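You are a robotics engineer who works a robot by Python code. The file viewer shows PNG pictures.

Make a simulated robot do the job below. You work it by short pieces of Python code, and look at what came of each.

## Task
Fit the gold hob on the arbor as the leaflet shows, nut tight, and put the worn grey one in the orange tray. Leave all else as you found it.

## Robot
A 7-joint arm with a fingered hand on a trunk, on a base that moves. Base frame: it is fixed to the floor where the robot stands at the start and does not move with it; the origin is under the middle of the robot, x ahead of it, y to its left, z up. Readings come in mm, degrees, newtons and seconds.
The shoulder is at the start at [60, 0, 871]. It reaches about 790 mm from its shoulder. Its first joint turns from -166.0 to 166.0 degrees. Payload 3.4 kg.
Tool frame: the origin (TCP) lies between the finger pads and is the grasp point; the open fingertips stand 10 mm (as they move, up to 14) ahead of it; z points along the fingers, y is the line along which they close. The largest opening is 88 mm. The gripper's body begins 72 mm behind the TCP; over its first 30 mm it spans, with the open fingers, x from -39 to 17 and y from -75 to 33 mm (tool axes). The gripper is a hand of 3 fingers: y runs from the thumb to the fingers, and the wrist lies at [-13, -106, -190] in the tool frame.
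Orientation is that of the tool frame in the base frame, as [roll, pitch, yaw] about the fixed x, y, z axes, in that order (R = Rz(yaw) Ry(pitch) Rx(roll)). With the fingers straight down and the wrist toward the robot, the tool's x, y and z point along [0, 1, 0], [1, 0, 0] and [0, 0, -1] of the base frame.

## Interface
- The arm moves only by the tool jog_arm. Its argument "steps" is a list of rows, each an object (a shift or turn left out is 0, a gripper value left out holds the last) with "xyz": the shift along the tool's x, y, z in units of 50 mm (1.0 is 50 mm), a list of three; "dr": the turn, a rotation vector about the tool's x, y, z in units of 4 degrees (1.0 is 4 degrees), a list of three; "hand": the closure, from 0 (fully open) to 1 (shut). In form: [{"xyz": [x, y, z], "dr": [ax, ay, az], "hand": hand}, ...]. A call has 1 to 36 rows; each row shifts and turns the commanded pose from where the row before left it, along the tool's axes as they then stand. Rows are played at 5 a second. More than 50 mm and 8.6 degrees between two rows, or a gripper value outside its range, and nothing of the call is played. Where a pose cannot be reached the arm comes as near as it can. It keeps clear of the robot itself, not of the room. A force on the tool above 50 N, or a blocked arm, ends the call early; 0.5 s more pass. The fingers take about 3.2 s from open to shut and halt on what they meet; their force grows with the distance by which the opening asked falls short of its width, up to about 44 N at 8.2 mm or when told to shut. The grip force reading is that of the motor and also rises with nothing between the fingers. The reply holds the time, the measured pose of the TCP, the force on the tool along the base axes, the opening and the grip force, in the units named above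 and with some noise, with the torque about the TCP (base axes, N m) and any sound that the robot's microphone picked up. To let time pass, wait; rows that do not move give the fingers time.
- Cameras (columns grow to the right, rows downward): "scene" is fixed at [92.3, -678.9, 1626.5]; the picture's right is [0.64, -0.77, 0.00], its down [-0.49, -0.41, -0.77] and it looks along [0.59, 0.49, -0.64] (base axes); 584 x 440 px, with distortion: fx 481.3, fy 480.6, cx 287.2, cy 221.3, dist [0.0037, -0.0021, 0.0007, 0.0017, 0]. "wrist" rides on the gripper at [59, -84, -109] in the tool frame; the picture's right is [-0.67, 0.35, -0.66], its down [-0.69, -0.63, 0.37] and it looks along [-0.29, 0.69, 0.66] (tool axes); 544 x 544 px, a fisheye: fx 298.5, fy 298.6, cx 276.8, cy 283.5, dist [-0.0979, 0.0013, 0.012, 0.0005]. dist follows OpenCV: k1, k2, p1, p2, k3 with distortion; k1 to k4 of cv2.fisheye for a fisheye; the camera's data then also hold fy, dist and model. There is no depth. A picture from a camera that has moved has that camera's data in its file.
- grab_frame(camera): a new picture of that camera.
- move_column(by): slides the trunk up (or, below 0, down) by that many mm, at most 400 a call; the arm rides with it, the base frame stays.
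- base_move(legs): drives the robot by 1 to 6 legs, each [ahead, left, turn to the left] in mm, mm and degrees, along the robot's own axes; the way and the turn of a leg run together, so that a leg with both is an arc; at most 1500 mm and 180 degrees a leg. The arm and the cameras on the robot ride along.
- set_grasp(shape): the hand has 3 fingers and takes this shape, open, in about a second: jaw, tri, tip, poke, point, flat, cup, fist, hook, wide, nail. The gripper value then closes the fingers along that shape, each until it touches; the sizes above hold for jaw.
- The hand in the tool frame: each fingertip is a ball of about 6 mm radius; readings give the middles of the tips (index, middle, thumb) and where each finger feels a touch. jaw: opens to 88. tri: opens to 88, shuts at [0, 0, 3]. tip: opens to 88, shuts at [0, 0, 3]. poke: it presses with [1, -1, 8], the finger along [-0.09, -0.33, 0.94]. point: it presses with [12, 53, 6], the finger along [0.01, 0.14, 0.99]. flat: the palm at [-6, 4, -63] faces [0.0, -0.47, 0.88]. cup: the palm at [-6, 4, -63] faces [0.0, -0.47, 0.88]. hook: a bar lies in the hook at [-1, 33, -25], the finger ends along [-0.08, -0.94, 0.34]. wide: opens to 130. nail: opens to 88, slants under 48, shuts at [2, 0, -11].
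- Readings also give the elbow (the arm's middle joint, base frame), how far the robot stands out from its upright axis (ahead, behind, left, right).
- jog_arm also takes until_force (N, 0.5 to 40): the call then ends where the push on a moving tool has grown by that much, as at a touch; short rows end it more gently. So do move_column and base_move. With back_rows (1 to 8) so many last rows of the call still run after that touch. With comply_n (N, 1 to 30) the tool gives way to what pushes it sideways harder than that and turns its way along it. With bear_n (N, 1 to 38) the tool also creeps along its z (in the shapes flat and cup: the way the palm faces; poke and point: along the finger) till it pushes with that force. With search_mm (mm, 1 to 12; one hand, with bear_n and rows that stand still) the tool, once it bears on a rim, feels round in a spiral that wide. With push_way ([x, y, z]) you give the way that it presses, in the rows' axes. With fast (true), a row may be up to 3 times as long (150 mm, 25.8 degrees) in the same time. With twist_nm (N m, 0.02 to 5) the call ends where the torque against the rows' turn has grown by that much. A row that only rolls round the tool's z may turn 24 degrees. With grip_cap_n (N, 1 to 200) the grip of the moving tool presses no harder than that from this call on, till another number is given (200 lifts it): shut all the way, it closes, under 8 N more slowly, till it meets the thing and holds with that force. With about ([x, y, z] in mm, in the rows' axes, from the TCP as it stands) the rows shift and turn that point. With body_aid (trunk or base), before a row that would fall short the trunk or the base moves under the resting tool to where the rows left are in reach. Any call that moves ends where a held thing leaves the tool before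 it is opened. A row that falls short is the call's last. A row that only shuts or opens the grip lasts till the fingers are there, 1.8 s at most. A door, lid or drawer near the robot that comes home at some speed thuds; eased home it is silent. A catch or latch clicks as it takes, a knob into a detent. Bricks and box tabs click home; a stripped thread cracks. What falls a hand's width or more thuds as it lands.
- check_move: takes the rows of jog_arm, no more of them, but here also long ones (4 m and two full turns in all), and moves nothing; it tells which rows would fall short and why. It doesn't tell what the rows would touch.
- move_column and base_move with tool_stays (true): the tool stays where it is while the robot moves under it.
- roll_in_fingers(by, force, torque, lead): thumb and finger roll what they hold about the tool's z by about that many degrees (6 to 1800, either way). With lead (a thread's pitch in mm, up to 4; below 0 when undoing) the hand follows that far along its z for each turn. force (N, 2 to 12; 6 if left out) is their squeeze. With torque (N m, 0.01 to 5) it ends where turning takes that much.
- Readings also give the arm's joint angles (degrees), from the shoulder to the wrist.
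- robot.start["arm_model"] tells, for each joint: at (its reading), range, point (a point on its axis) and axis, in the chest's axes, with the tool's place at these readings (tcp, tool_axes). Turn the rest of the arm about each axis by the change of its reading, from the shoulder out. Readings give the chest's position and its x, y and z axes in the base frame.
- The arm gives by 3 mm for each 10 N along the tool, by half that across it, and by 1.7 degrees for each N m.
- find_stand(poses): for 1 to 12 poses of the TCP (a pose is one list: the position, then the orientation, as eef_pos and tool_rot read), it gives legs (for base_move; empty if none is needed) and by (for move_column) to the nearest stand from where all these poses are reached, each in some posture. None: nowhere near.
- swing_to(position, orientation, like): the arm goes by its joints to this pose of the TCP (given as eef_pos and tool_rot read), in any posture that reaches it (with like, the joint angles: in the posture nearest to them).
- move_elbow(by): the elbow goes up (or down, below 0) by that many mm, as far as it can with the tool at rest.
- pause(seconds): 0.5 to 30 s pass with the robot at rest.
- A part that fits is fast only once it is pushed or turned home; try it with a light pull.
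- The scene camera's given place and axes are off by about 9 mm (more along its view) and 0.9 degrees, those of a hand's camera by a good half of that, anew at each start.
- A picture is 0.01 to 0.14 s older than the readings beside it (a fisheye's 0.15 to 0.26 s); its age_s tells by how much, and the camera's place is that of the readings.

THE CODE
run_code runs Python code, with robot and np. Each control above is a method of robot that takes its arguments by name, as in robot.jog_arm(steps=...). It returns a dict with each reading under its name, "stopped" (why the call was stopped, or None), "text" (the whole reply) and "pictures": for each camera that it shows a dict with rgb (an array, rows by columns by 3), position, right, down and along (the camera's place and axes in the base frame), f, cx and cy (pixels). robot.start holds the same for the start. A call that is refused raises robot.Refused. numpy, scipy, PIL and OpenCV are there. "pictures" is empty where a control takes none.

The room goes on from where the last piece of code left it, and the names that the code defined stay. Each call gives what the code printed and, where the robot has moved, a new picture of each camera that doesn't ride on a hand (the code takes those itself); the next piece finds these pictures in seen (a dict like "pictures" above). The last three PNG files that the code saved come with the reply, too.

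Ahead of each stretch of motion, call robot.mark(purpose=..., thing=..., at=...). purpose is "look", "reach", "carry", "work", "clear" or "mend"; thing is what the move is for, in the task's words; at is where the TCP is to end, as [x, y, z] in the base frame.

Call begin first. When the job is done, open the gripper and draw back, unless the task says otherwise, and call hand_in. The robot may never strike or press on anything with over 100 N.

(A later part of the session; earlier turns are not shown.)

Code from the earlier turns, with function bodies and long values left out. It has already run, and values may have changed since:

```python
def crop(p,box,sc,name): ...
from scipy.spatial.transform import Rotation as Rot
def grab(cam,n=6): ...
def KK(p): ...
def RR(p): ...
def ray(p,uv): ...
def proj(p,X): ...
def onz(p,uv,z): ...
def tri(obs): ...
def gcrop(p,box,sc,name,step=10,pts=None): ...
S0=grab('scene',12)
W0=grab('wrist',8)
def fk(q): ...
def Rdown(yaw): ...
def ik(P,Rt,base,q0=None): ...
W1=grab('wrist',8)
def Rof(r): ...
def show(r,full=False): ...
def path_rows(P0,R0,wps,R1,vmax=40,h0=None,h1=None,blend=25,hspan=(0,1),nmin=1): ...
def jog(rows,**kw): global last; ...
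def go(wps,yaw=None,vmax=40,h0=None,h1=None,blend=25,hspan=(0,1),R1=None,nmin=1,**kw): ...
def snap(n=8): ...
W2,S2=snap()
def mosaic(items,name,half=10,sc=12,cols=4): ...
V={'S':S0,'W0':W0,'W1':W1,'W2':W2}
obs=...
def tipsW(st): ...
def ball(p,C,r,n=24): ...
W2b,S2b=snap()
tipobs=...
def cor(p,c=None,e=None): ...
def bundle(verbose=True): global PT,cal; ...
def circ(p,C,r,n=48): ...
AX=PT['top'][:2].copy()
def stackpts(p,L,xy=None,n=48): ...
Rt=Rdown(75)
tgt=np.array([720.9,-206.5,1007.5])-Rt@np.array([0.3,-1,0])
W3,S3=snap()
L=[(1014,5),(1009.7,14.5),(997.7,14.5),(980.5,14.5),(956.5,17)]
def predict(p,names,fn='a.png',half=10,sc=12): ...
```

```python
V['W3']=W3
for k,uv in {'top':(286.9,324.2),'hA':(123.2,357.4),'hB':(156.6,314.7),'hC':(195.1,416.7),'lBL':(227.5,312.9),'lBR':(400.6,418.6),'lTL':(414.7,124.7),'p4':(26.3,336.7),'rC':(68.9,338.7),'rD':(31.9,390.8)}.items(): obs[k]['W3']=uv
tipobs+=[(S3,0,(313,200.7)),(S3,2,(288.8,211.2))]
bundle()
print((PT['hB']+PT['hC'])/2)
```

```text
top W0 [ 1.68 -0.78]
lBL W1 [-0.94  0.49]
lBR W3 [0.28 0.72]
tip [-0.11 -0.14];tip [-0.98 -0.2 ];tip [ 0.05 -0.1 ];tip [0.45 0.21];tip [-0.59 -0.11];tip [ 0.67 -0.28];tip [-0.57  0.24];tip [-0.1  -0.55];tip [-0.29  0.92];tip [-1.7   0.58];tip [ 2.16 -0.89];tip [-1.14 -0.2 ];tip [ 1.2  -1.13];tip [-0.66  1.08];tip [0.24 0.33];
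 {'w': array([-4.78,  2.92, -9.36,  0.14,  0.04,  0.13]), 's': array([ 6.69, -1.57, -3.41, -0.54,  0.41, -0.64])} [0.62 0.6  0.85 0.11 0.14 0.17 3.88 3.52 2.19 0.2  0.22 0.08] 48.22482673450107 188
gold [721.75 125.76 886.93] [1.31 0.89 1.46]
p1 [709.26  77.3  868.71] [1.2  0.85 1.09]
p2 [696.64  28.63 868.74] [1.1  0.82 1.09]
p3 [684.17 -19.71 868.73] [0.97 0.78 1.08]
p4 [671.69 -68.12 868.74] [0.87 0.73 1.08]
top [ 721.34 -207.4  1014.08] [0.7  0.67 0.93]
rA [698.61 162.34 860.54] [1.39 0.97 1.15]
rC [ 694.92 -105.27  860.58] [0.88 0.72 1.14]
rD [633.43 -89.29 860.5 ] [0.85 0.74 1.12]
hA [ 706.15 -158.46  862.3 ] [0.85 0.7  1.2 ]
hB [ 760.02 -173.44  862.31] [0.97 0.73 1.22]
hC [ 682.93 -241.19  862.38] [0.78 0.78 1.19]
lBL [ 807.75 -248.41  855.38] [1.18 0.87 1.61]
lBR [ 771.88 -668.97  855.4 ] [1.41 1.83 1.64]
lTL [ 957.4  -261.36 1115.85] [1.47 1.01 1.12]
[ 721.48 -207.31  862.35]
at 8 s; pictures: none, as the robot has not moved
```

```python
AX=np.array([721.4,-207.4])
offs=[Rof(p['st']).T@(p['position']-p['st']['eef_pos']) for p in (W0,W1,W2,W2b,W3)]
RC=Rot.from_matrix(np.mean([Rof(p['st']).T@RR(p) for p in (W0,W1,W2,W2b,W3)],0)).as_matrix()
OC=np.mean(offs,0); print(np.array(offs),OC)
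def toolpose(p=None):
    if p is None: p=robot.grab_frame(camera='wrist')['pictures']['wrist']
    R=Rot.from_matrix(RR(p)).as_matrix()@RC.T; return p['position']-R@OC,R
print(toolpose()[0])
def go(wps,yaw=None,vmax=40,h=None,blend=25,R1=None,nmin=1,still=0,**kw):
    P0,R0=toolpose()
    if R1 is None: R1=R0 if yaw is None else Rdown(yaw)
    r=jog(path_rows(P0,R0,wps,R1,vmax,None,h,blend,(0,1),nmin)+[{'xyz':[0,0,0]}]*still,**kw)
    print('tool',toolpose()[0],'aim',np.array(wps[-1])); return r
tgt=np.array([*AX,1008])-Rt@np.array([0.1,-.7,0])
robot.mark(purpose='reach',thing='nut on the arbor',at=tgt.tolist())
go([tgt],h=0.6,still=2)
robot.mark(purpose='work',thing='nut (undo it)',at=(tgt+[0,0,2]).tolist())
last=robot.roll_in_fingers(by=-360,force=10,torque=0.7,lead=-2); show(last)
W4,S4=snap()
L=[(1014,5),(1010,14.5),(998,14.5),(980.5,14.5),(956.5,17)]
gcrop(W4,(200,270,330,410),8,'a.png',10,stackpts(W4,L))
gcrop(W3,(200,270,330,410),8,'b.png',10,stackpts(W3,L))
```

```text
[[  59.05  -83.3  -107.4 ]
 [  59.5   -83.89 -109.4 ]
 [  58.91  -83.78 -108.9 ]
 [  58.71  -83.77 -108.7 ]
 [  57.58  -82.11 -109.3 ]] [  58.75  -83.37 -108.74]
[ 720.64 -209.75 1007.38]
time: 8.8 | eef_pos: [722.0, -206.3, 1008.1] | tool_rot: [-180.0, 0.1, 75.4] | ft_force: [0.8, 0.2, -0.4] | mean force: [-0.07, 0.09, -0.2] | ft_torque: [0.01, 0.0, 0.01] | grip_width: 32.9 | finger_force: 0.0 | fingertips: [[0.4, 24.1, 3.7], [-7.4, -2.9, -40.2], [0.4, -25.2, 2.8]] | joint angles: [-3.2, 7.2, -2.9, 75.5, 0.4, 60.4, -0.2] | joints allow a turn about the tool's z of: [80.0, -70.0]
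tool [ 721.21 -206.13 1008.49] aim [ 722.05 -207.68 1008.  ]
time: 66.5 | eef_pos: [722.6, -207.6, 1009.7] | tool_rot: [-179.9, 0.4, 75.1] | ft_force: [0.7, -0.2, -0.2] | mean force: [-0.69, 0.3, -0.43] | ft_torque: [-0.02, -0.01, 0.01] | grip_width: 30.3 | finger_force: 0.0 | fingertips: [[0.2, 21.4, 3.0], [-6.9, -2.5, -41.5], [0.3, -22.7, 2.7]] | joint angles: [-5.3, 7.6, -5.1, 74.6, 0.2, 60.9, 0.0] | fingers rolled: -360.0 | strokes: 7
at 66 s; pictures: scene, a.png, b.png
```

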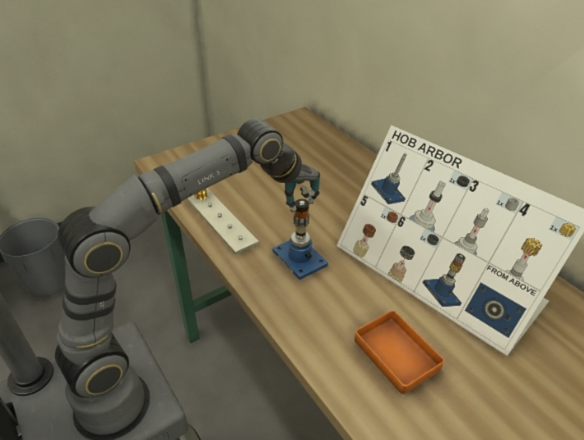

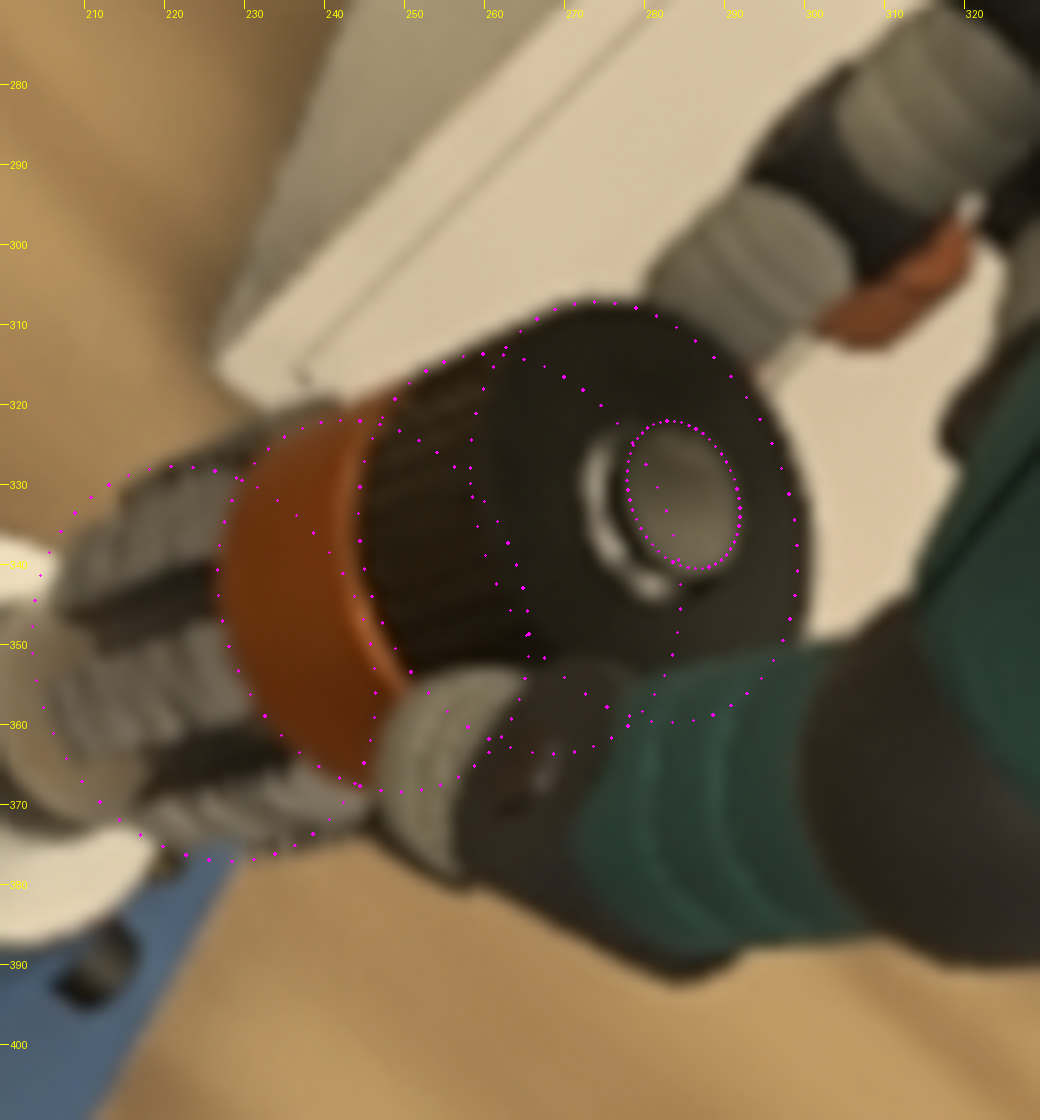

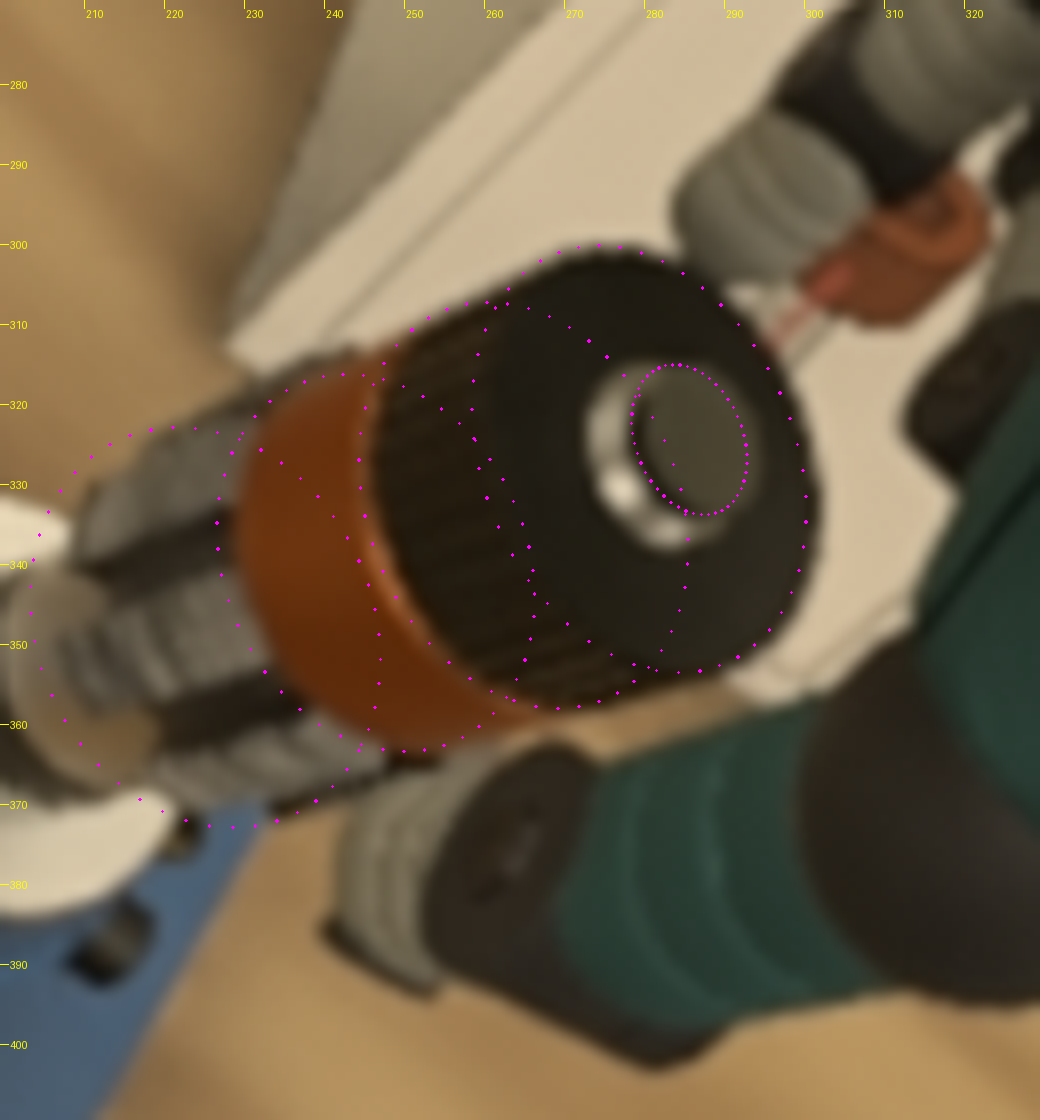

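```python
print(last['text'])
mosaic([('S3',S3,(301,208)),('S4',S4,(301,208))],'a.png',half=16,sc=16,cols=2)
def bright(p,g=0.5): 
    q=dict(p); q['rgb']=(255*(p['rgb']/255.)**g).astype(np.uint8); return q
mosaic([('W3',bright(W3),(286.9-15,324.2+5)),('W4',bright(W4),(285-15,331.3+5))],'b.png',half=45,sc=7,cols=2)
for p in (S0,S3,S4): print(p['rgb'][196:221,300:303].mean(1)[:,0].round())
```

```text
time: 66.5
eef_pos: [722.6, -207.6, 1009.7]
tool_rot: [-179.9, 0.4, 75.1]
ft_force: [0.7, -0.2, -0.2]
mean force: [-0.69, 0.3, -0.43]
ft_torque: [-0.02, -0.01, 0.01]
grip_width: 30.3
finger_force: 0.0
shape: tip
fingertips: [[0.2, 21.4, 3.0], [-6.9, -2.5, -41.5], [0.3, -22.7, 2.7]]
joint angles: [-5.3, 7.6, -5.1, 74.6, 0.2, 60.9, 0.0]
elbow: [326.1, -112.7, 1122.9]
trunk travel left (down, up): [-344.0, 246.0]
robot x, y, heading: [204.5, -84.6, -15.3]
stands out: [579.0, 263.0, 274.0, 265.0]
chest position: [200.1, -83.3, 870.5]
chest axes: [[0.9652, -0.2614, 0.0003], [0.2614, 0.9652, -0.0005], [-0.0002, 0.0006, 1.0]]
fingers rolled: -360.0
strokes: 7
[150. 151. 146. 104.  97. 190. 200. 168. 185. 188.  93.  54.  39.  28.
  29.  41.  81. 106.  93.  90.  89.  84.  86. 103.  99.]
[118. 124. 136. 101.  91. 178. 188. 156. 171. 177.  85.  44.  33.  25.
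  26.  36.  68.  93.  85.  83.  83.  79.  80.  91.  91.]
[148. 150. 128.  76.  87. 176. 186. 154. 146.  76.  52.  42.  26.  25.
  27.  32.  49.  71.  82.  84.  83.  78.  81.  97.  94.]
at 66 s; pictures: a.png, b.png
```

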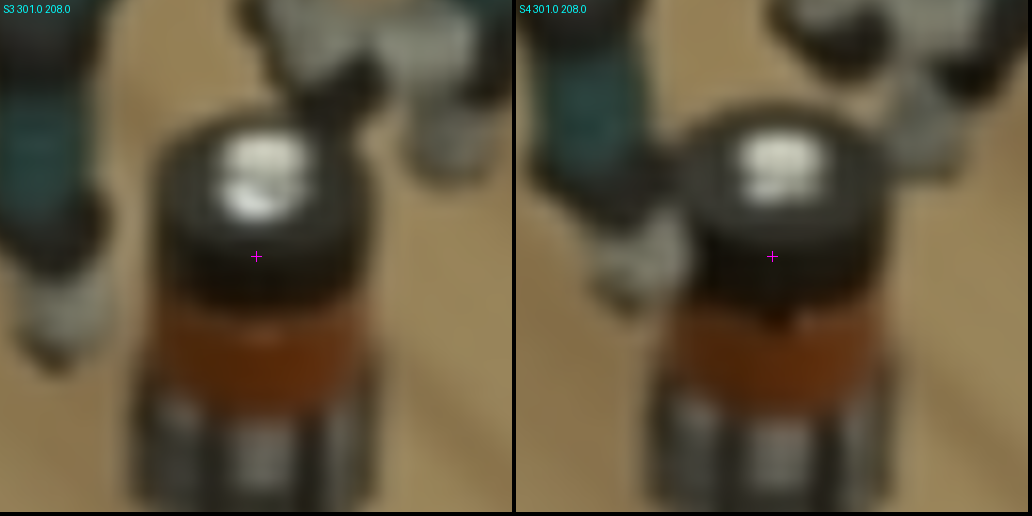

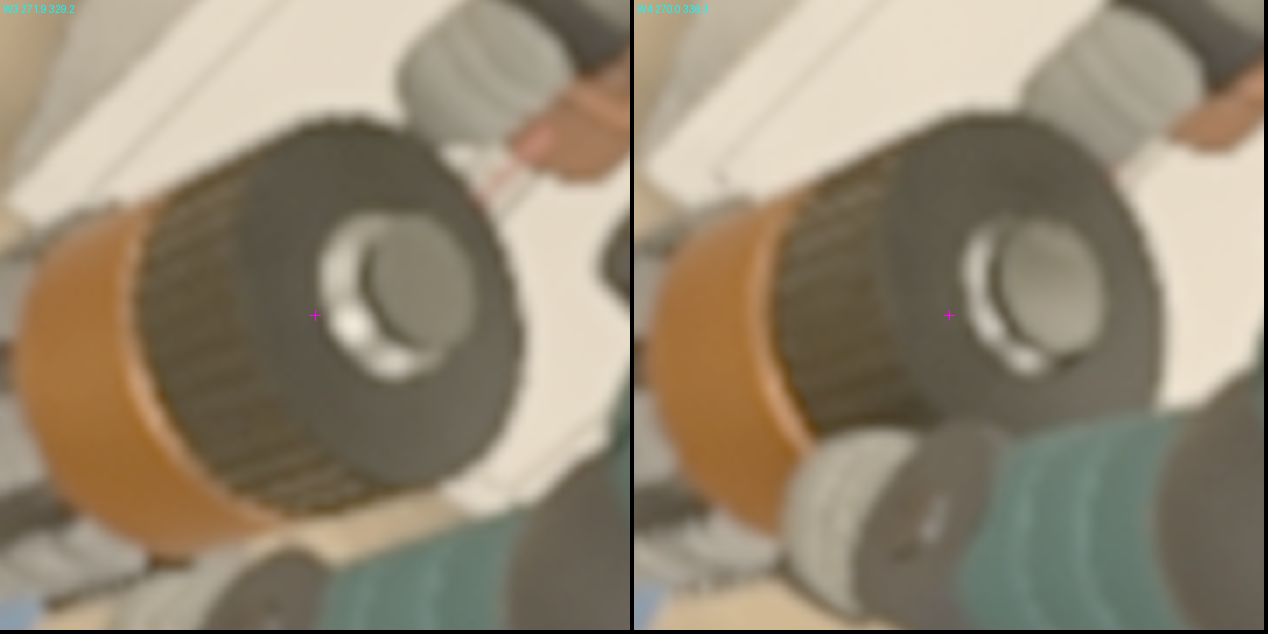

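```python
import time; t0=time.time()
robot.mark(purpose='work',thing='nut (undo it)',at=[722,-207.6,1013])
last=robot.roll_in_fingers(by=-1080,force=7,lead=-1.2); show(last); print(time.time()-t0)
W5,S5=snap()
mosaic([('S4',S4,(301,208)),('S5',S5,(301,208))],'a.png',half=16,sc=16,cols=2)
mosaic([('W4',bright(W4),(270,335)),('W5',bright(W5),(270,335),stackpts(W5,L))],'b.png',half=45,sc=7,cols=2)
for p in (S0,S4,S5): print(p['rgb'][194:221,300:303].mean(1)[:,0].round())
```

```text
time: 132.7 | eef_pos: [722.3, -205.4, 1011.9] | tool_rot: [179.5, 0.7, 124.7] | ft_force: [0.1, -0.9, 0.1] | mean force: [-0.14, -0.38, -0.19] | ft_torque: [0.0, -0.02, 0.02] | grip_width: 34.8 | finger_force: 0.1 | fingertips: [[-0.8, 24.7, 4.2], [-7.1, -3.7, -42.3], [-0.5, -24.5, 3.0]] | joint angles: [8.4, 20.8, -1.8, 56.9, 32.3, 82.1, -58.7] | fingers rolled: -470.0 | strokes: 8
44.803558588027954
[147. 150. 150. 151. 146. 104.  97. 190. 200. 168. 185. 188.  93.  54.
  39.  28.  29.  41.  81. 106.  93.  90.  89.  84.  86. 103.  99.]
[100. 130. 148. 150. 128.  76.  87. 176. 186. 154. 146.  76.  52.  42.
  26.  25.  27.  32.  49.  71.  82.  84.  83.  78.  81.  97.  94.]
[ 42.  48.  47.  40.  34.  29.  32.  37.  39.  38.  36.  38.  38.  37.
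  30.  39.  84. 100.  98.  83.  60.  67.  74.  72.  75.  90.  93.]
at 133 s; pictures: scene, a.png, b.png
```

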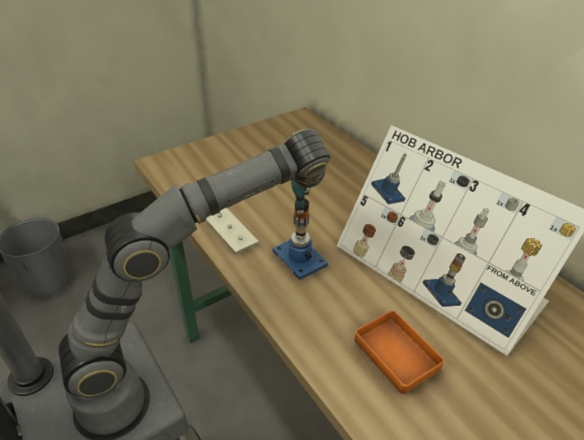

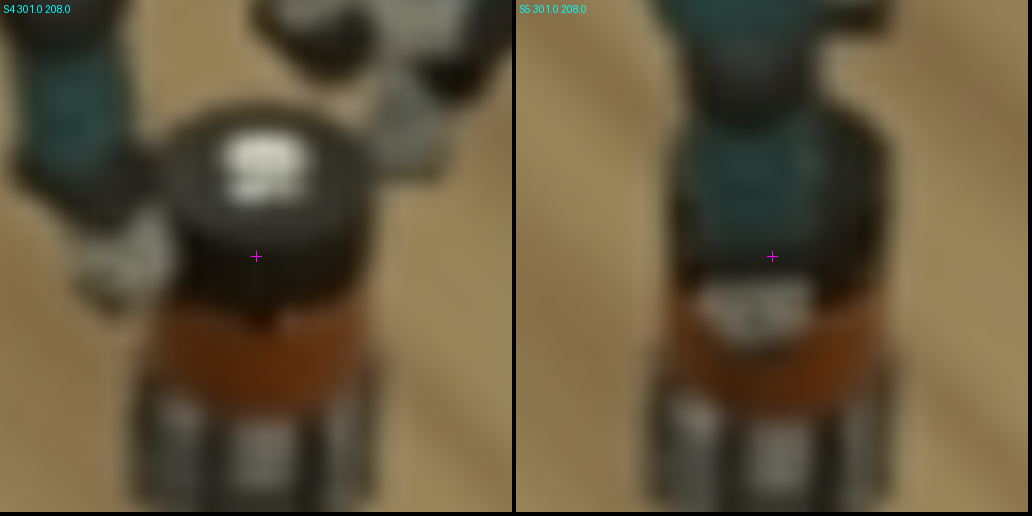

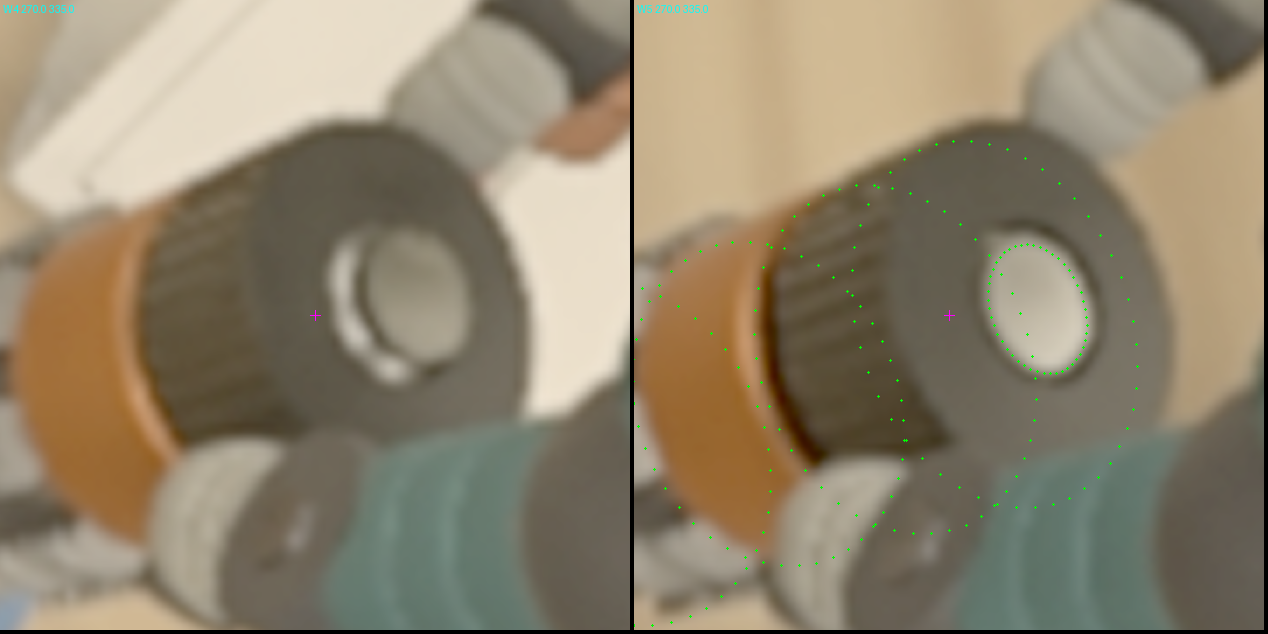

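```python
robot.mark(purpose='work',thing='nut (undo it)',at=[722,-207.6,1015])
last=robot.roll_in_fingers(by=-1080,force=7,lead=-1.75); show(last); print(last['stopped'])
W6,S6=snap()
mosaic([('S5',S5,(301,208)),('S6',S6,(301,208))],'a.png',half=16,sc=16,cols=2)
mosaic([('W5',bright(W5),(270,335)),('W6',bright(W6),(270,335),stackpts(W6,L))],'b.png',half=45,sc=7,cols=2)
```

```text
time: 195.9 | eef_pos: [722.4, -206.9, 1014.5] | tool_rot: [179.5, 0.5, 124.2] | ft_force: [0.6, 0.1, -0.3] | mean force: [-0.48, -0.25, -0.26] | ft_torque: [-0.02, 0.02, 0.0] | grip_width: 31.0 | finger_force: 0.1 | fingertips: [[0.6, 21.8, 4.4], [-7.1, -3.0, -42.7], [0.1, -23.2, 3.0]] | joint angles: [7.9, 20.9, -2.9, 56.3, 32.8, 82.6, -58.2] | fingers rolled: -420.0 | strokes: 7
None
at 196 s; pictures: scene, a.png, b.png
```

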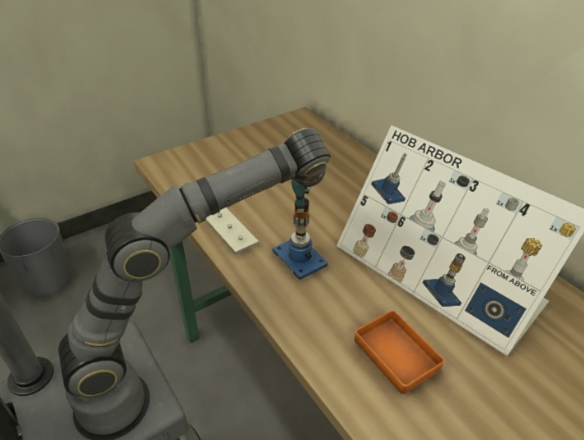

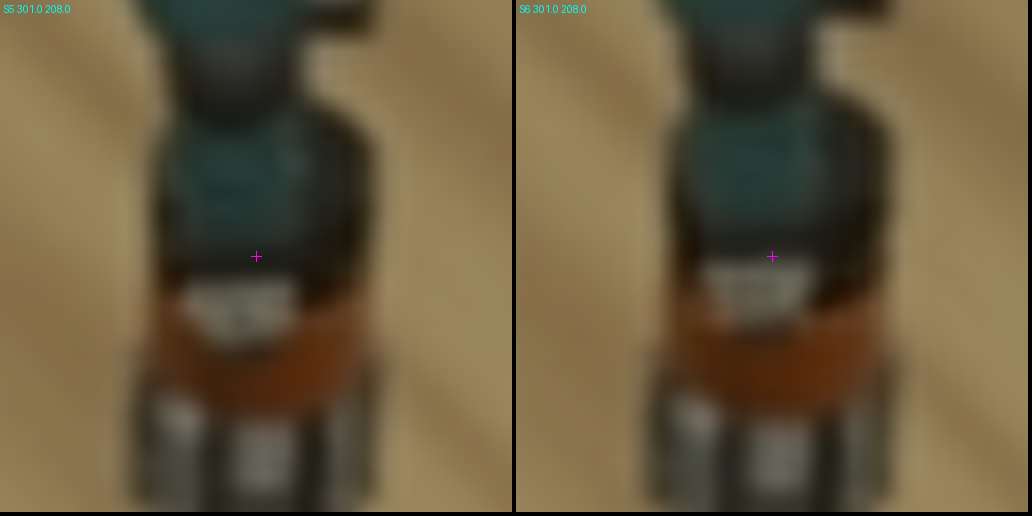

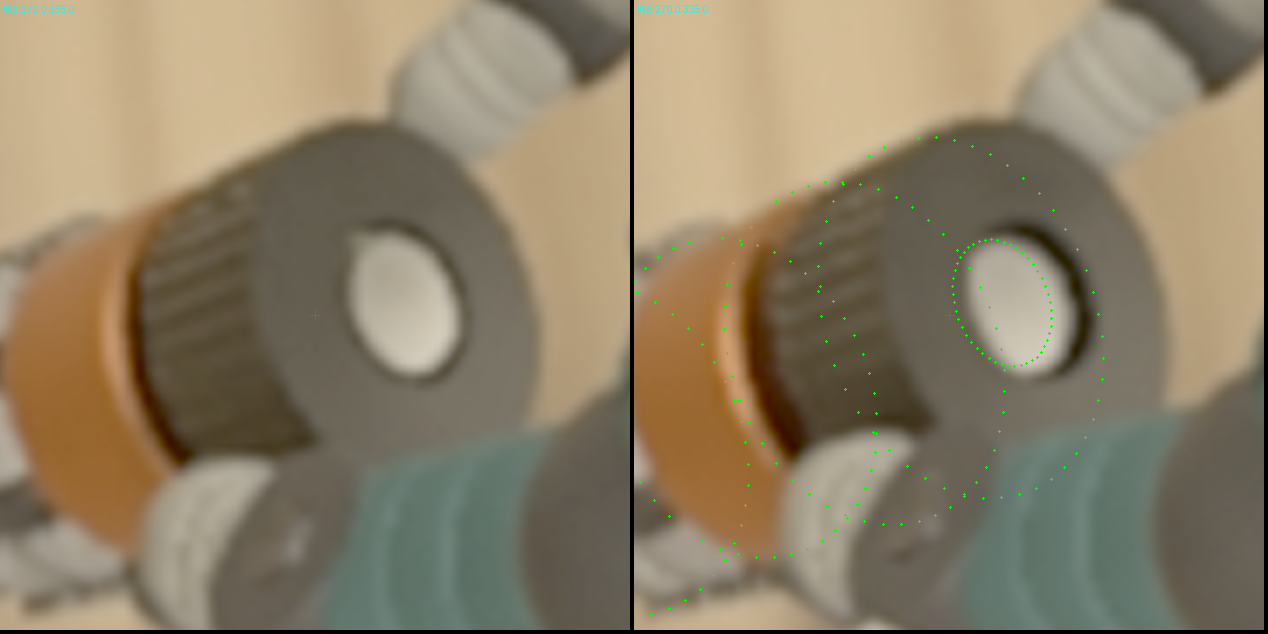

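```python
robot.mark(purpose='work',thing='nut (undo it)',at=[722,-207.6,1019])
ws=[]
for i in range(2):
    last=robot.roll_in_fingers(by=-1080,force=7,lead=-1.7); show(last); print(last['stopped'])
    w,s=snap(4); ws.append(w)
    if last['stopped'] or last['finger_force']>2: break
mosaic([('W',bright(w),(270,335),stackpts(w,L)) for w in ws],'b.png',half=45,sc=7,cols=2)
```

```text
time: 268.0 | eef_pos: [711.6, -195.1, 1015.8] | tool_rot: [179.4, 1.1, 121.4] | ft_force: [0.7, -0.4, -0.5] | mean force: [-0.5, 1.19, -0.19] | ft_torque: [0.01, 0.0, 0.01] | grip_width: 31.3 | finger_force: 0.1 | fingertips: [[0.6, 21.8, 4.4], [-7.4, -3.2, -40.6], [0.4, -22.4, 1.5]] | joint angles: [6.2, 14.9, -2.9, 64.5, 31.2, 78.1, -56.2] | fingers rolled: -416.0 | strokes: 8
None
time: 273.1 | eef_pos: [710.8, -190.4, 1015.3] | tool_rot: [179.1, 0.5, 94.7] | ft_force: [-3.3, 4.5, 0.1] | ft_torque: [0.02, -0.01, 0.0] | grip_width: 5.9 | finger_force: 0.1 | fingertips: [[1.3, 7.7, 3.0], [-7.4, -3.2, -40.6], [-0.3, -8.5, 2.0]] | touch: [[-2.9, 8.7, 4.3], -, -] | joint angles: [-1.7, 5.6, -5.0, 76.4, 15.6, 63.0, -25.8] | fingers rolled: 0.0 | strokes: 0 | stopped: the grip shut on nothing
the grip shut on nothing
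at 273 s; pictures: scene, b.png
```

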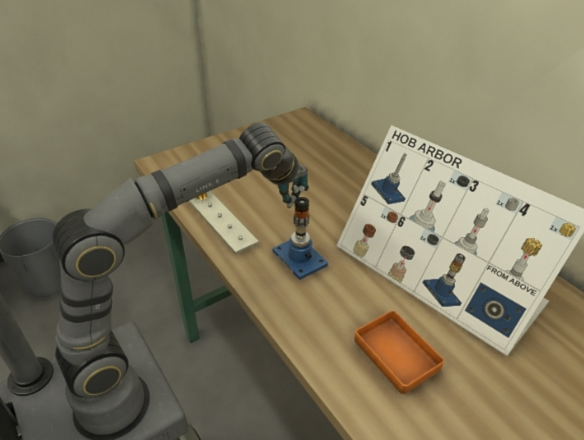

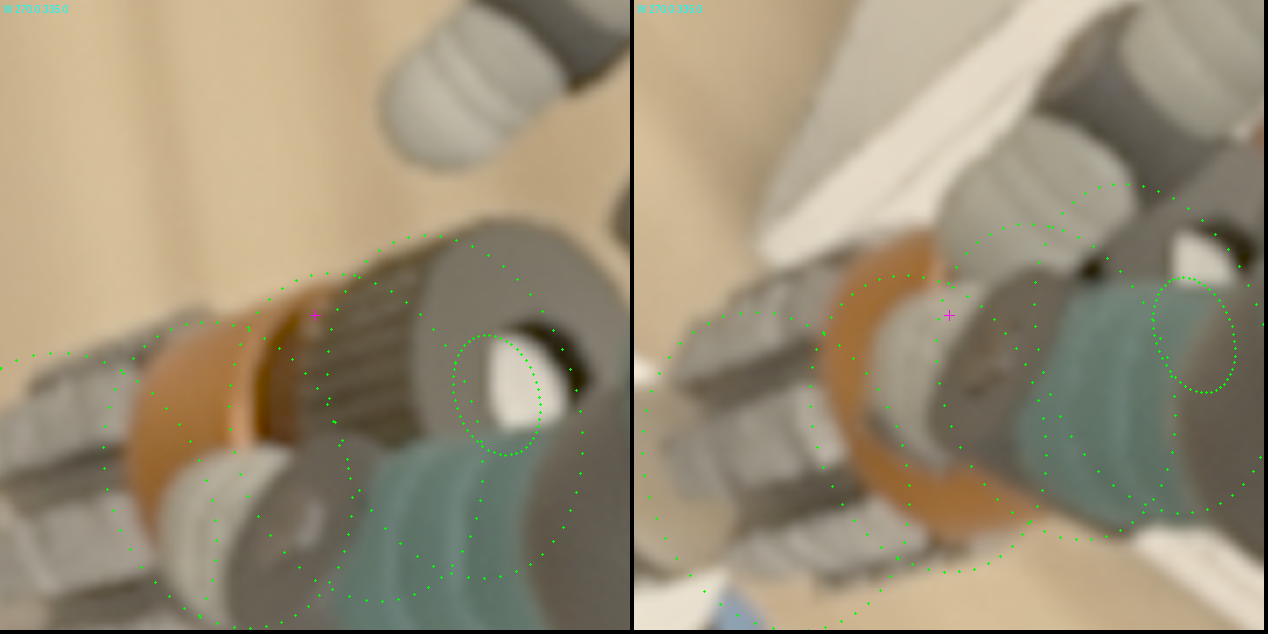

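```python
W7,S7=snap()
mosaic([('S0',S0,(300,235)),('S7',S7,(300,235))],'a.png',half=50,sc=6,cols=2)
gcrop(bright(W7,.7),(100,250,360,450),4,'b.png',10,np.vstack([stackpts(W7,L),proj(cor(W7),[PT[k] for k in ('hA','hB','hC','lBL')])]))
print(toolpose()[0])
```

```text
[ 709.07 -190.1  1015.75]
at 273 s; pictures: a.png, b.png
```

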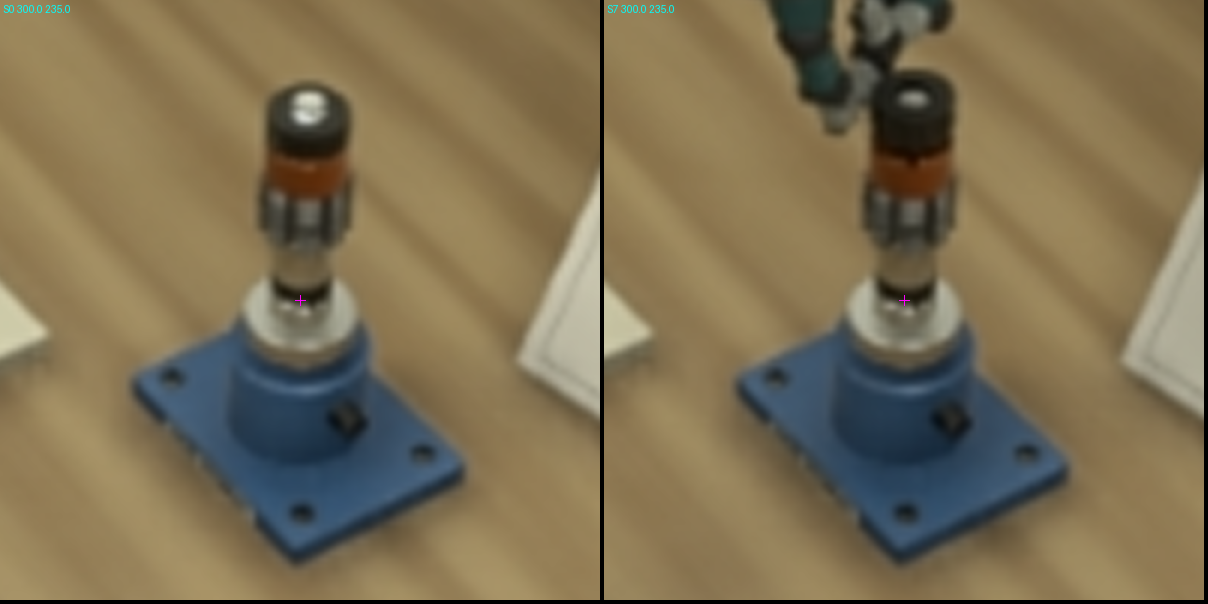

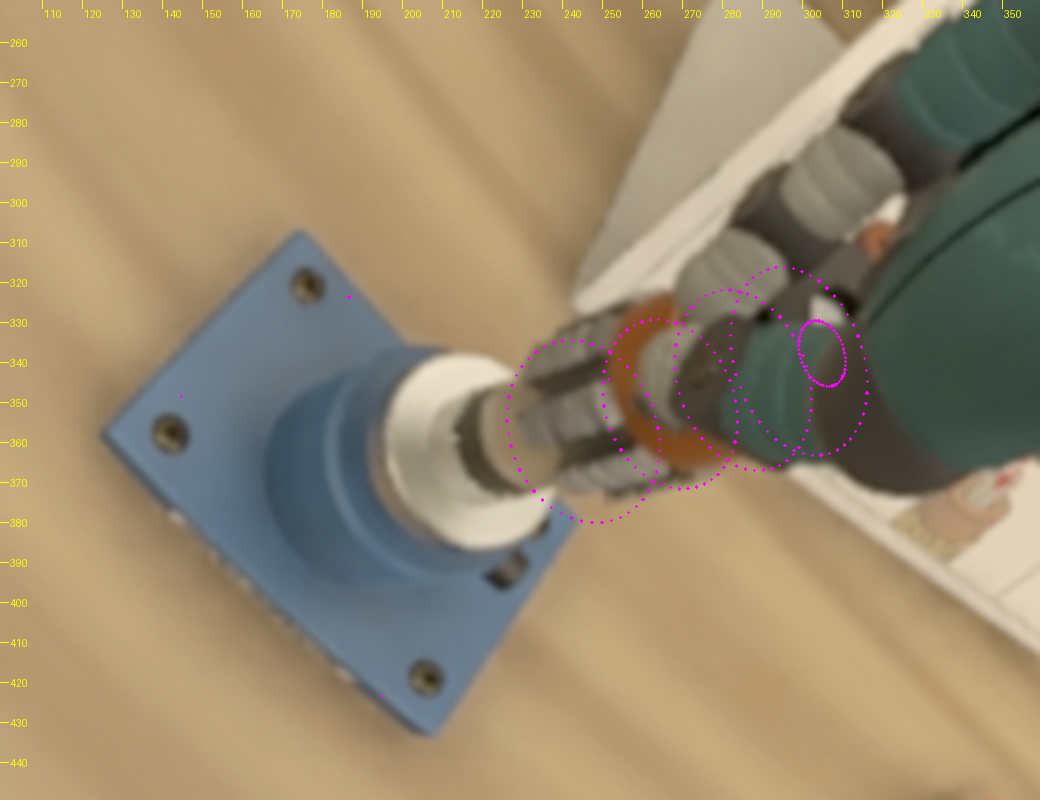

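```python
robot.mark(purpose='mend',thing='nut (grip it anew with three fingers)',at=[712,-188,1040])
Z={'xyz':[0,0,0]}
jog([{'xyz':[.06,-.02,-.06]},{'xyz':[0,0,-.2]},{'xyz':[0,0,-.22]},Z])
last=robot.set_grasp(shape='tri'); show(last)
W8,S8=snap()
print(toolpose()[0])
L=[(1018,14.5),(1006,14.5),(998,14.5),(980.5,14.5),(956.5,17)]
gcrop(bright(W8,.7),(200,280,330,410),8,'a.png',10,stackpts(W8,L))
predict(W8,['top','hA','hB','hC','lBL','lBR','lTL','p4','p3','rC','rD'],'b.png')
```

```text
time: 274.2 | eef_pos: [708.7, -190.5, 1038.9] | tool_rot: [179.0, 0.6, 95.3] | ft_force: [0.2, -0.6, 0.2] | ft_torque: [-0.01, 0.01, -0.02] | grip_width: 6.8 | finger_force: 0.1 | fingertips: [[0.8, 9.6, 3.3], [-7.4, -3.2, -40.6], [0.8, -8.6, 2.0]] | joint angles: [-1.5, 7.0, -5.0, 70.3, 15.7, 67.8, -25.3] | joints allow a turn about the tool's z of: [100.0, -50.0]
time: 275.1 | eef_pos: [708.6, -190.2, 1038.9] | tool_rot: [179.1, 0.6, 95.4] | ft_force: [1.5, -0.5, -0.1] | ft_torque: [0.0, 0.04, 0.03] | grip_width: 78.1 | finger_force: 0.0 | fingertips: [[8.1, 47.9, 2.6], [-7.2, 42.9, 3.5], [0.4, -46.5, 2.6]] | joint angles: [-1.5, 7.0, -5.0, 70.3, 15.7, 67.9, -25.3]
[ 708.27 -188.19 1038.17]
at 275 s; pictures: scene, a.png, b.png
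```

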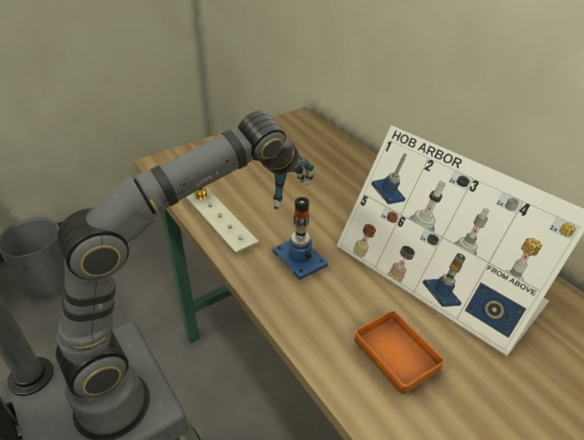

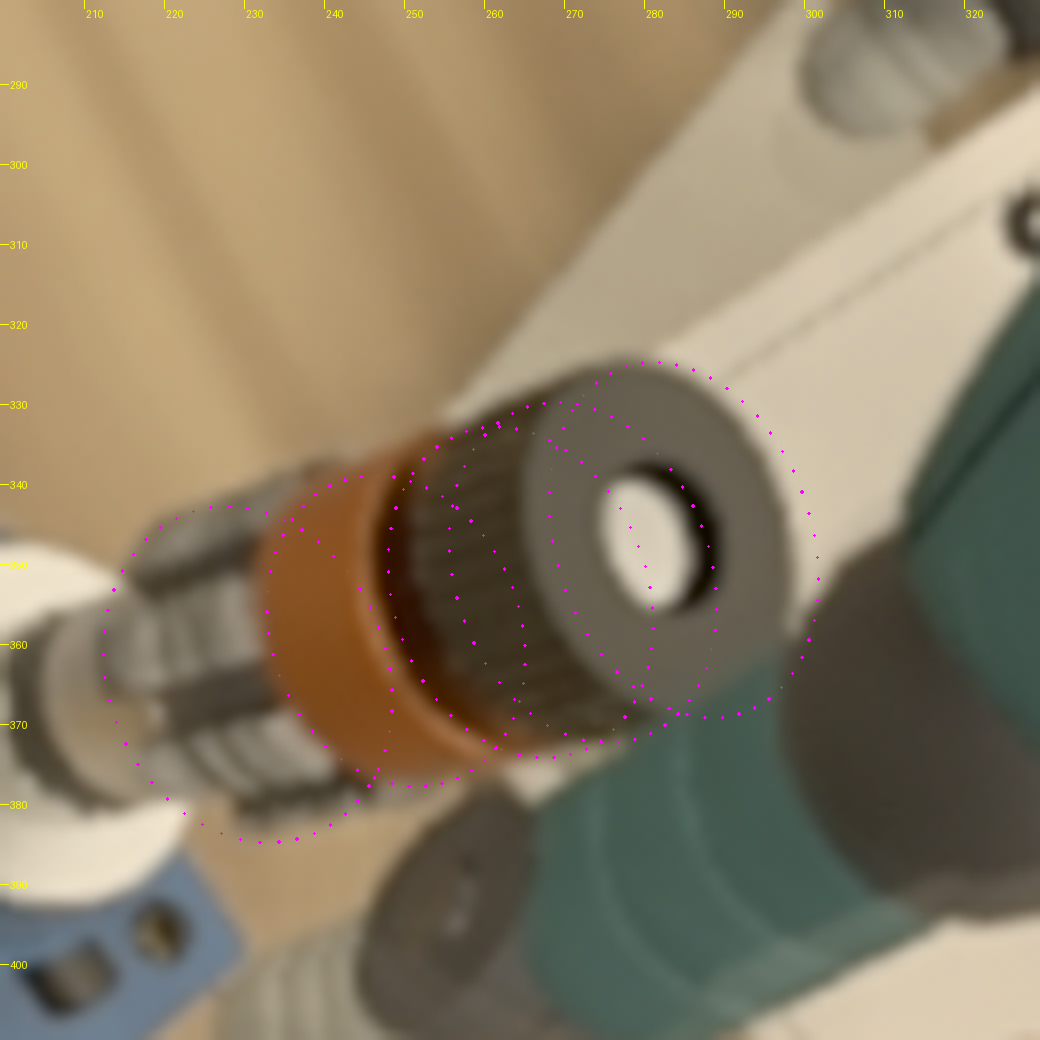

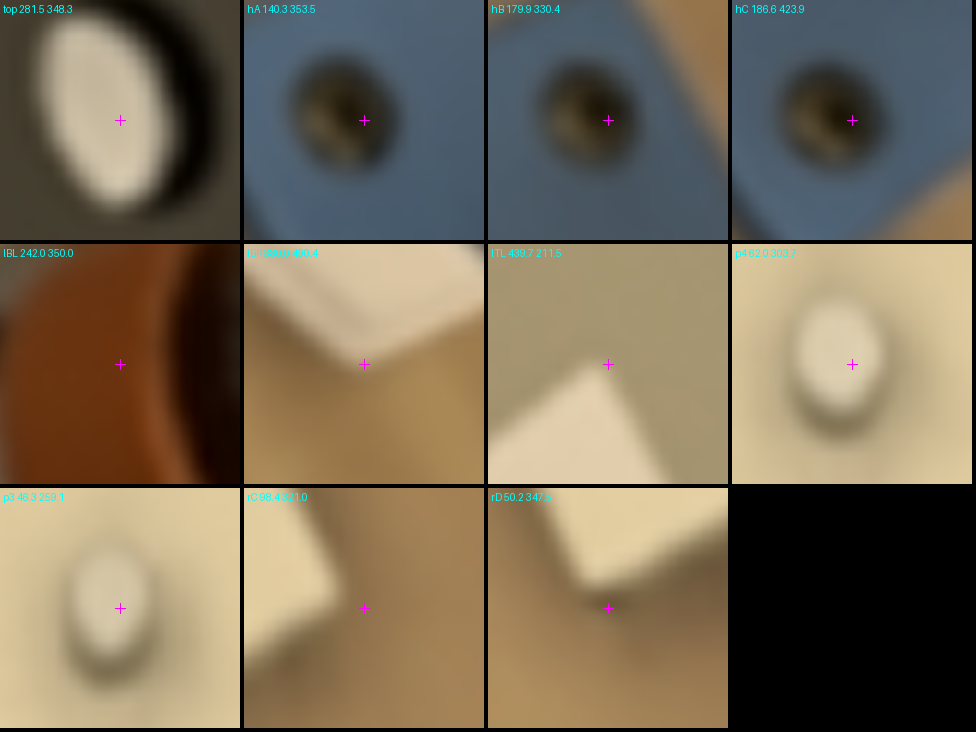

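```python
OC=np.array([59,-84,-109.])
def fixw(p):
    st=p['st']; R=Rof(st); p['position']=np.array(st['eef_pos'])+R@OC; p['right'],p['down'],p['along']=(R@RC).T; return p
for p in (W0,W1,W2,W2b,W3,W4,W5,W6,W8): fixw(p)
def snap(n=6):
    grab('wrist',2)
    w=grab('wrist',n); s=grab('scene',n); w['st']=last; s['st']=last; return fixw(w),s
def toolpose(): return np.array(last['eef_pos']),Rof(last)
V['W8']=W8
for k,uv in {'hA':(138.6,353),'hB':(178.3,329.9),'hC':(184.9,423.6),'lBR':(389.9,490.8),'lTL':(439.1,211.1),'p4':(60.8,302.8),'p3':(45.5,258.3),'rC':(96.6,320.3),'rD':(48.4,346.3)}.items(): obs[k]['W8']=uv
bundle(); print((PT['hB']+PT['hC'])/2)
predict(W5,['top','hA','hB','hC','lBL','lBR','lTL','p4','p3','p2','p1','gold','rC','rD','rA'],'b.png')
```

```text
top W0 [ 1.46 -0.79]
lBL W1 [-0.88  0.26]
lBR W1 [ 0.64 -0.6 ]
lBR W3 [0.4  0.65]
lBR W8 [-10.01  -0.03]
tip [-0.22 -0.08];tip [-1.08 -0.14];tip [-0.07 -0.  ];tip [0.39 0.12];tip [-0.65 -0.2 ];tip [ 0.58 -0.33];tip [-0.54  0.12];tip [-0.1  -0.64];tip [ 0.   -0.22];tip [-1.23 -0.39];tip [ 1.19 -0.41];tip [-1.58  0.39];tip [0.15 0.26];tip [-0.59  0.98];tip [0.28 0.25];
 {'w': array([-4.04,  2.99, -7.72,  0.22, -0.13,  0.16]), 's': array([ 7.4 , -1.49, -2.74, -0.55,  0.36, -0.59])} [0.58 0.58 0.78 0.1  0.13 0.15 3.63 3.45 2.02 0.2  0.2  0.08] 95.92376880981377 212
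gold [721.53 125.52 887.13] [1.15 0.83 1.42]
p1 [709.1   77.21 868.84] [1.03 0.79 1.02]
p2 [696.51  28.65 868.86] [0.95 0.76 1.01]
p3 [684.15 -19.49 868.86] [0.8  0.71 1.  ]
p4 [671.61 -67.76 868.85] [0.72 0.65 1.01]
top [ 721.73 -207.28 1012.92] [0.67 0.64 0.95]
rA [698.51 162.15 860.57] [1.22 0.91 1.09]
rC [ 694.76 -104.67  860.55] [0.73 0.62 1.07]
rD [633.4  -88.79 860.52] [0.72 0.66 1.06]
hA [ 706.27 -157.91  861.46] [0.71 0.59 1.14]
hB [ 760.17 -172.73  861.48] [0.82 0.6  1.17]
hC [ 683.21 -240.66  861.54] [0.66 0.66 1.13]
lBL [ 808.38 -247.78  853.75] [1.04 0.75 1.54]
lBR [ 773.09 -668.42  853.69] [1.34 1.65 1.57]
lTL [ 957.88 -261.08 1114.69] [1.42 0.9  1.04]
[ 721.69 -206.7   861.51]
at 275 s; pictures: b.png
```

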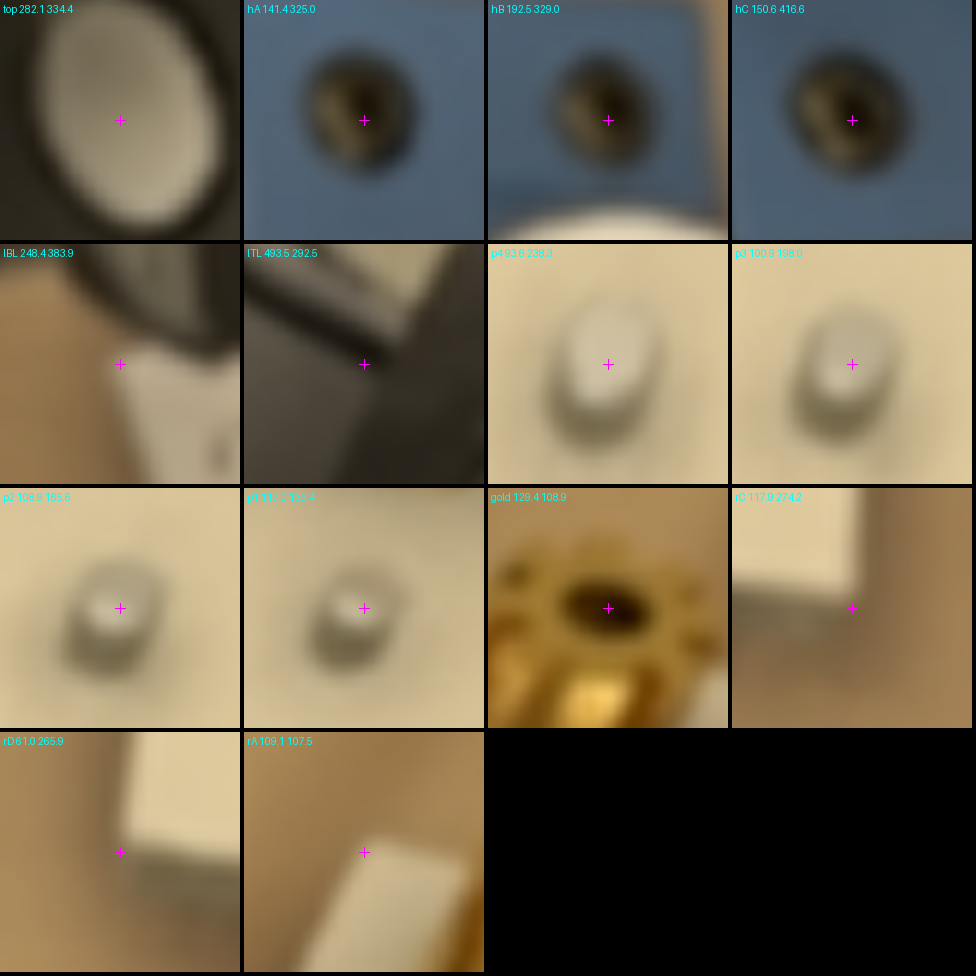

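```python
del obs['lBR']['W8']
V['W5']=W5
for k,uv in {'top':(282.9,333.1),'hA':(141.1,324.3),'hB':(192.2,328.3),'hC':(150.3,416),'p4':(93.7,237.2),'p3':(101,197),'p2':(109.1,164.6),'p1':(117.1,137.7),'gold':(129.4,108.9),'rC':(118.4,273.4),'rD':(61.1,264.8),'rA':(109.3,106.3)}.items(): obs[k]['W5']=uv
obs['p1']['W5']=tuple(proj(cor(W5),PT['p1'])[0]+[0,-.7])
bundle(); print((PT['hB']+PT['hC'])/2)
AX=(PT['top'][:2]*2+(PT['hB']+PT['hC'])[:2]/2)/3; print(AX)
L=[(1016,14.5),(1003,14.5),(997,14.5),(980,14.5),(956,17)]
gcrop(bright(W8,.7),(200,280,330,410),8,'a.png',10,stackpts(W8,L))
```

```text
top W0 [ 1.62 -0.84]
lBL W1 [-0.87  0.24]
lBR W0 [-0.62 -0.16]
lBR W3 [0.12 0.7 ]
tip [-0.12 -0.05];tip [-1.   -0.11];tip [-0.    0.11];tip [0.52 0.06];tip [-0.52 -0.25];tip [ 0.63 -0.31];tip [-0.35  0.14];tip [ 0.01 -0.57];tip [0.49 0.19];tip [-0.82  0.02];tip [ 1.38 -0.29];tip [-1.16  0.78];tip [0.37 0.47];tip [-0.36  1.02];tip [0.45 0.32];
 {'w': array([-4.07,  2.48, -8.02,  0.13, -0.21, -0.02]), 's': array([ 9.68, -3.57, -1.7 , -0.66,  0.21, -0.61])} [0.54 0.49 0.67 0.08 0.12 0.11 3.16 3.17 1.79 0.18 0.17 0.08] 45.745996286705946 240
gold [720.65 125.71 886.21] [0.8  0.72 1.09]
p1 [707.85  77.31 869.02] [0.72 0.66 0.89]
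p2 [695.47  28.88 869.08] [0.64 0.62 0.89]
p3 [683.23 -19.31 869.09] [0.54 0.54 0.88]
p4 [670.84 -67.57 869.09] [0.48 0.48 0.88]
top [ 721.51 -206.65 1013.54] [0.41 0.38 0.71]
rA [697.   162.28 861.07] [0.87 0.79 0.94]
rC [ 694.07 -104.56  861.01] [0.47 0.45 0.93]
rD [632.67 -88.69 861.04] [0.5  0.49 0.92]
hA [ 705.56 -157.69  861.74] [0.45 0.41 1.01]
hB [ 759.41 -172.41  861.74] [0.52 0.41 1.03]
hC [ 682.69 -240.54  861.84] [0.46 0.46 1.  ]
lBL [ 807.7  -247.29  853.96] [0.78 0.61 1.42]
lBR [ 773.07 -667.4   853.89] [1.26 1.38 1.45]
lTL [ 957.83 -260.   1114.28] [1.26 0.76 0.94]
[ 721.05 -206.48  861.79]
[ 721.36 -206.59]
at 275 s; pictures: a.png
```

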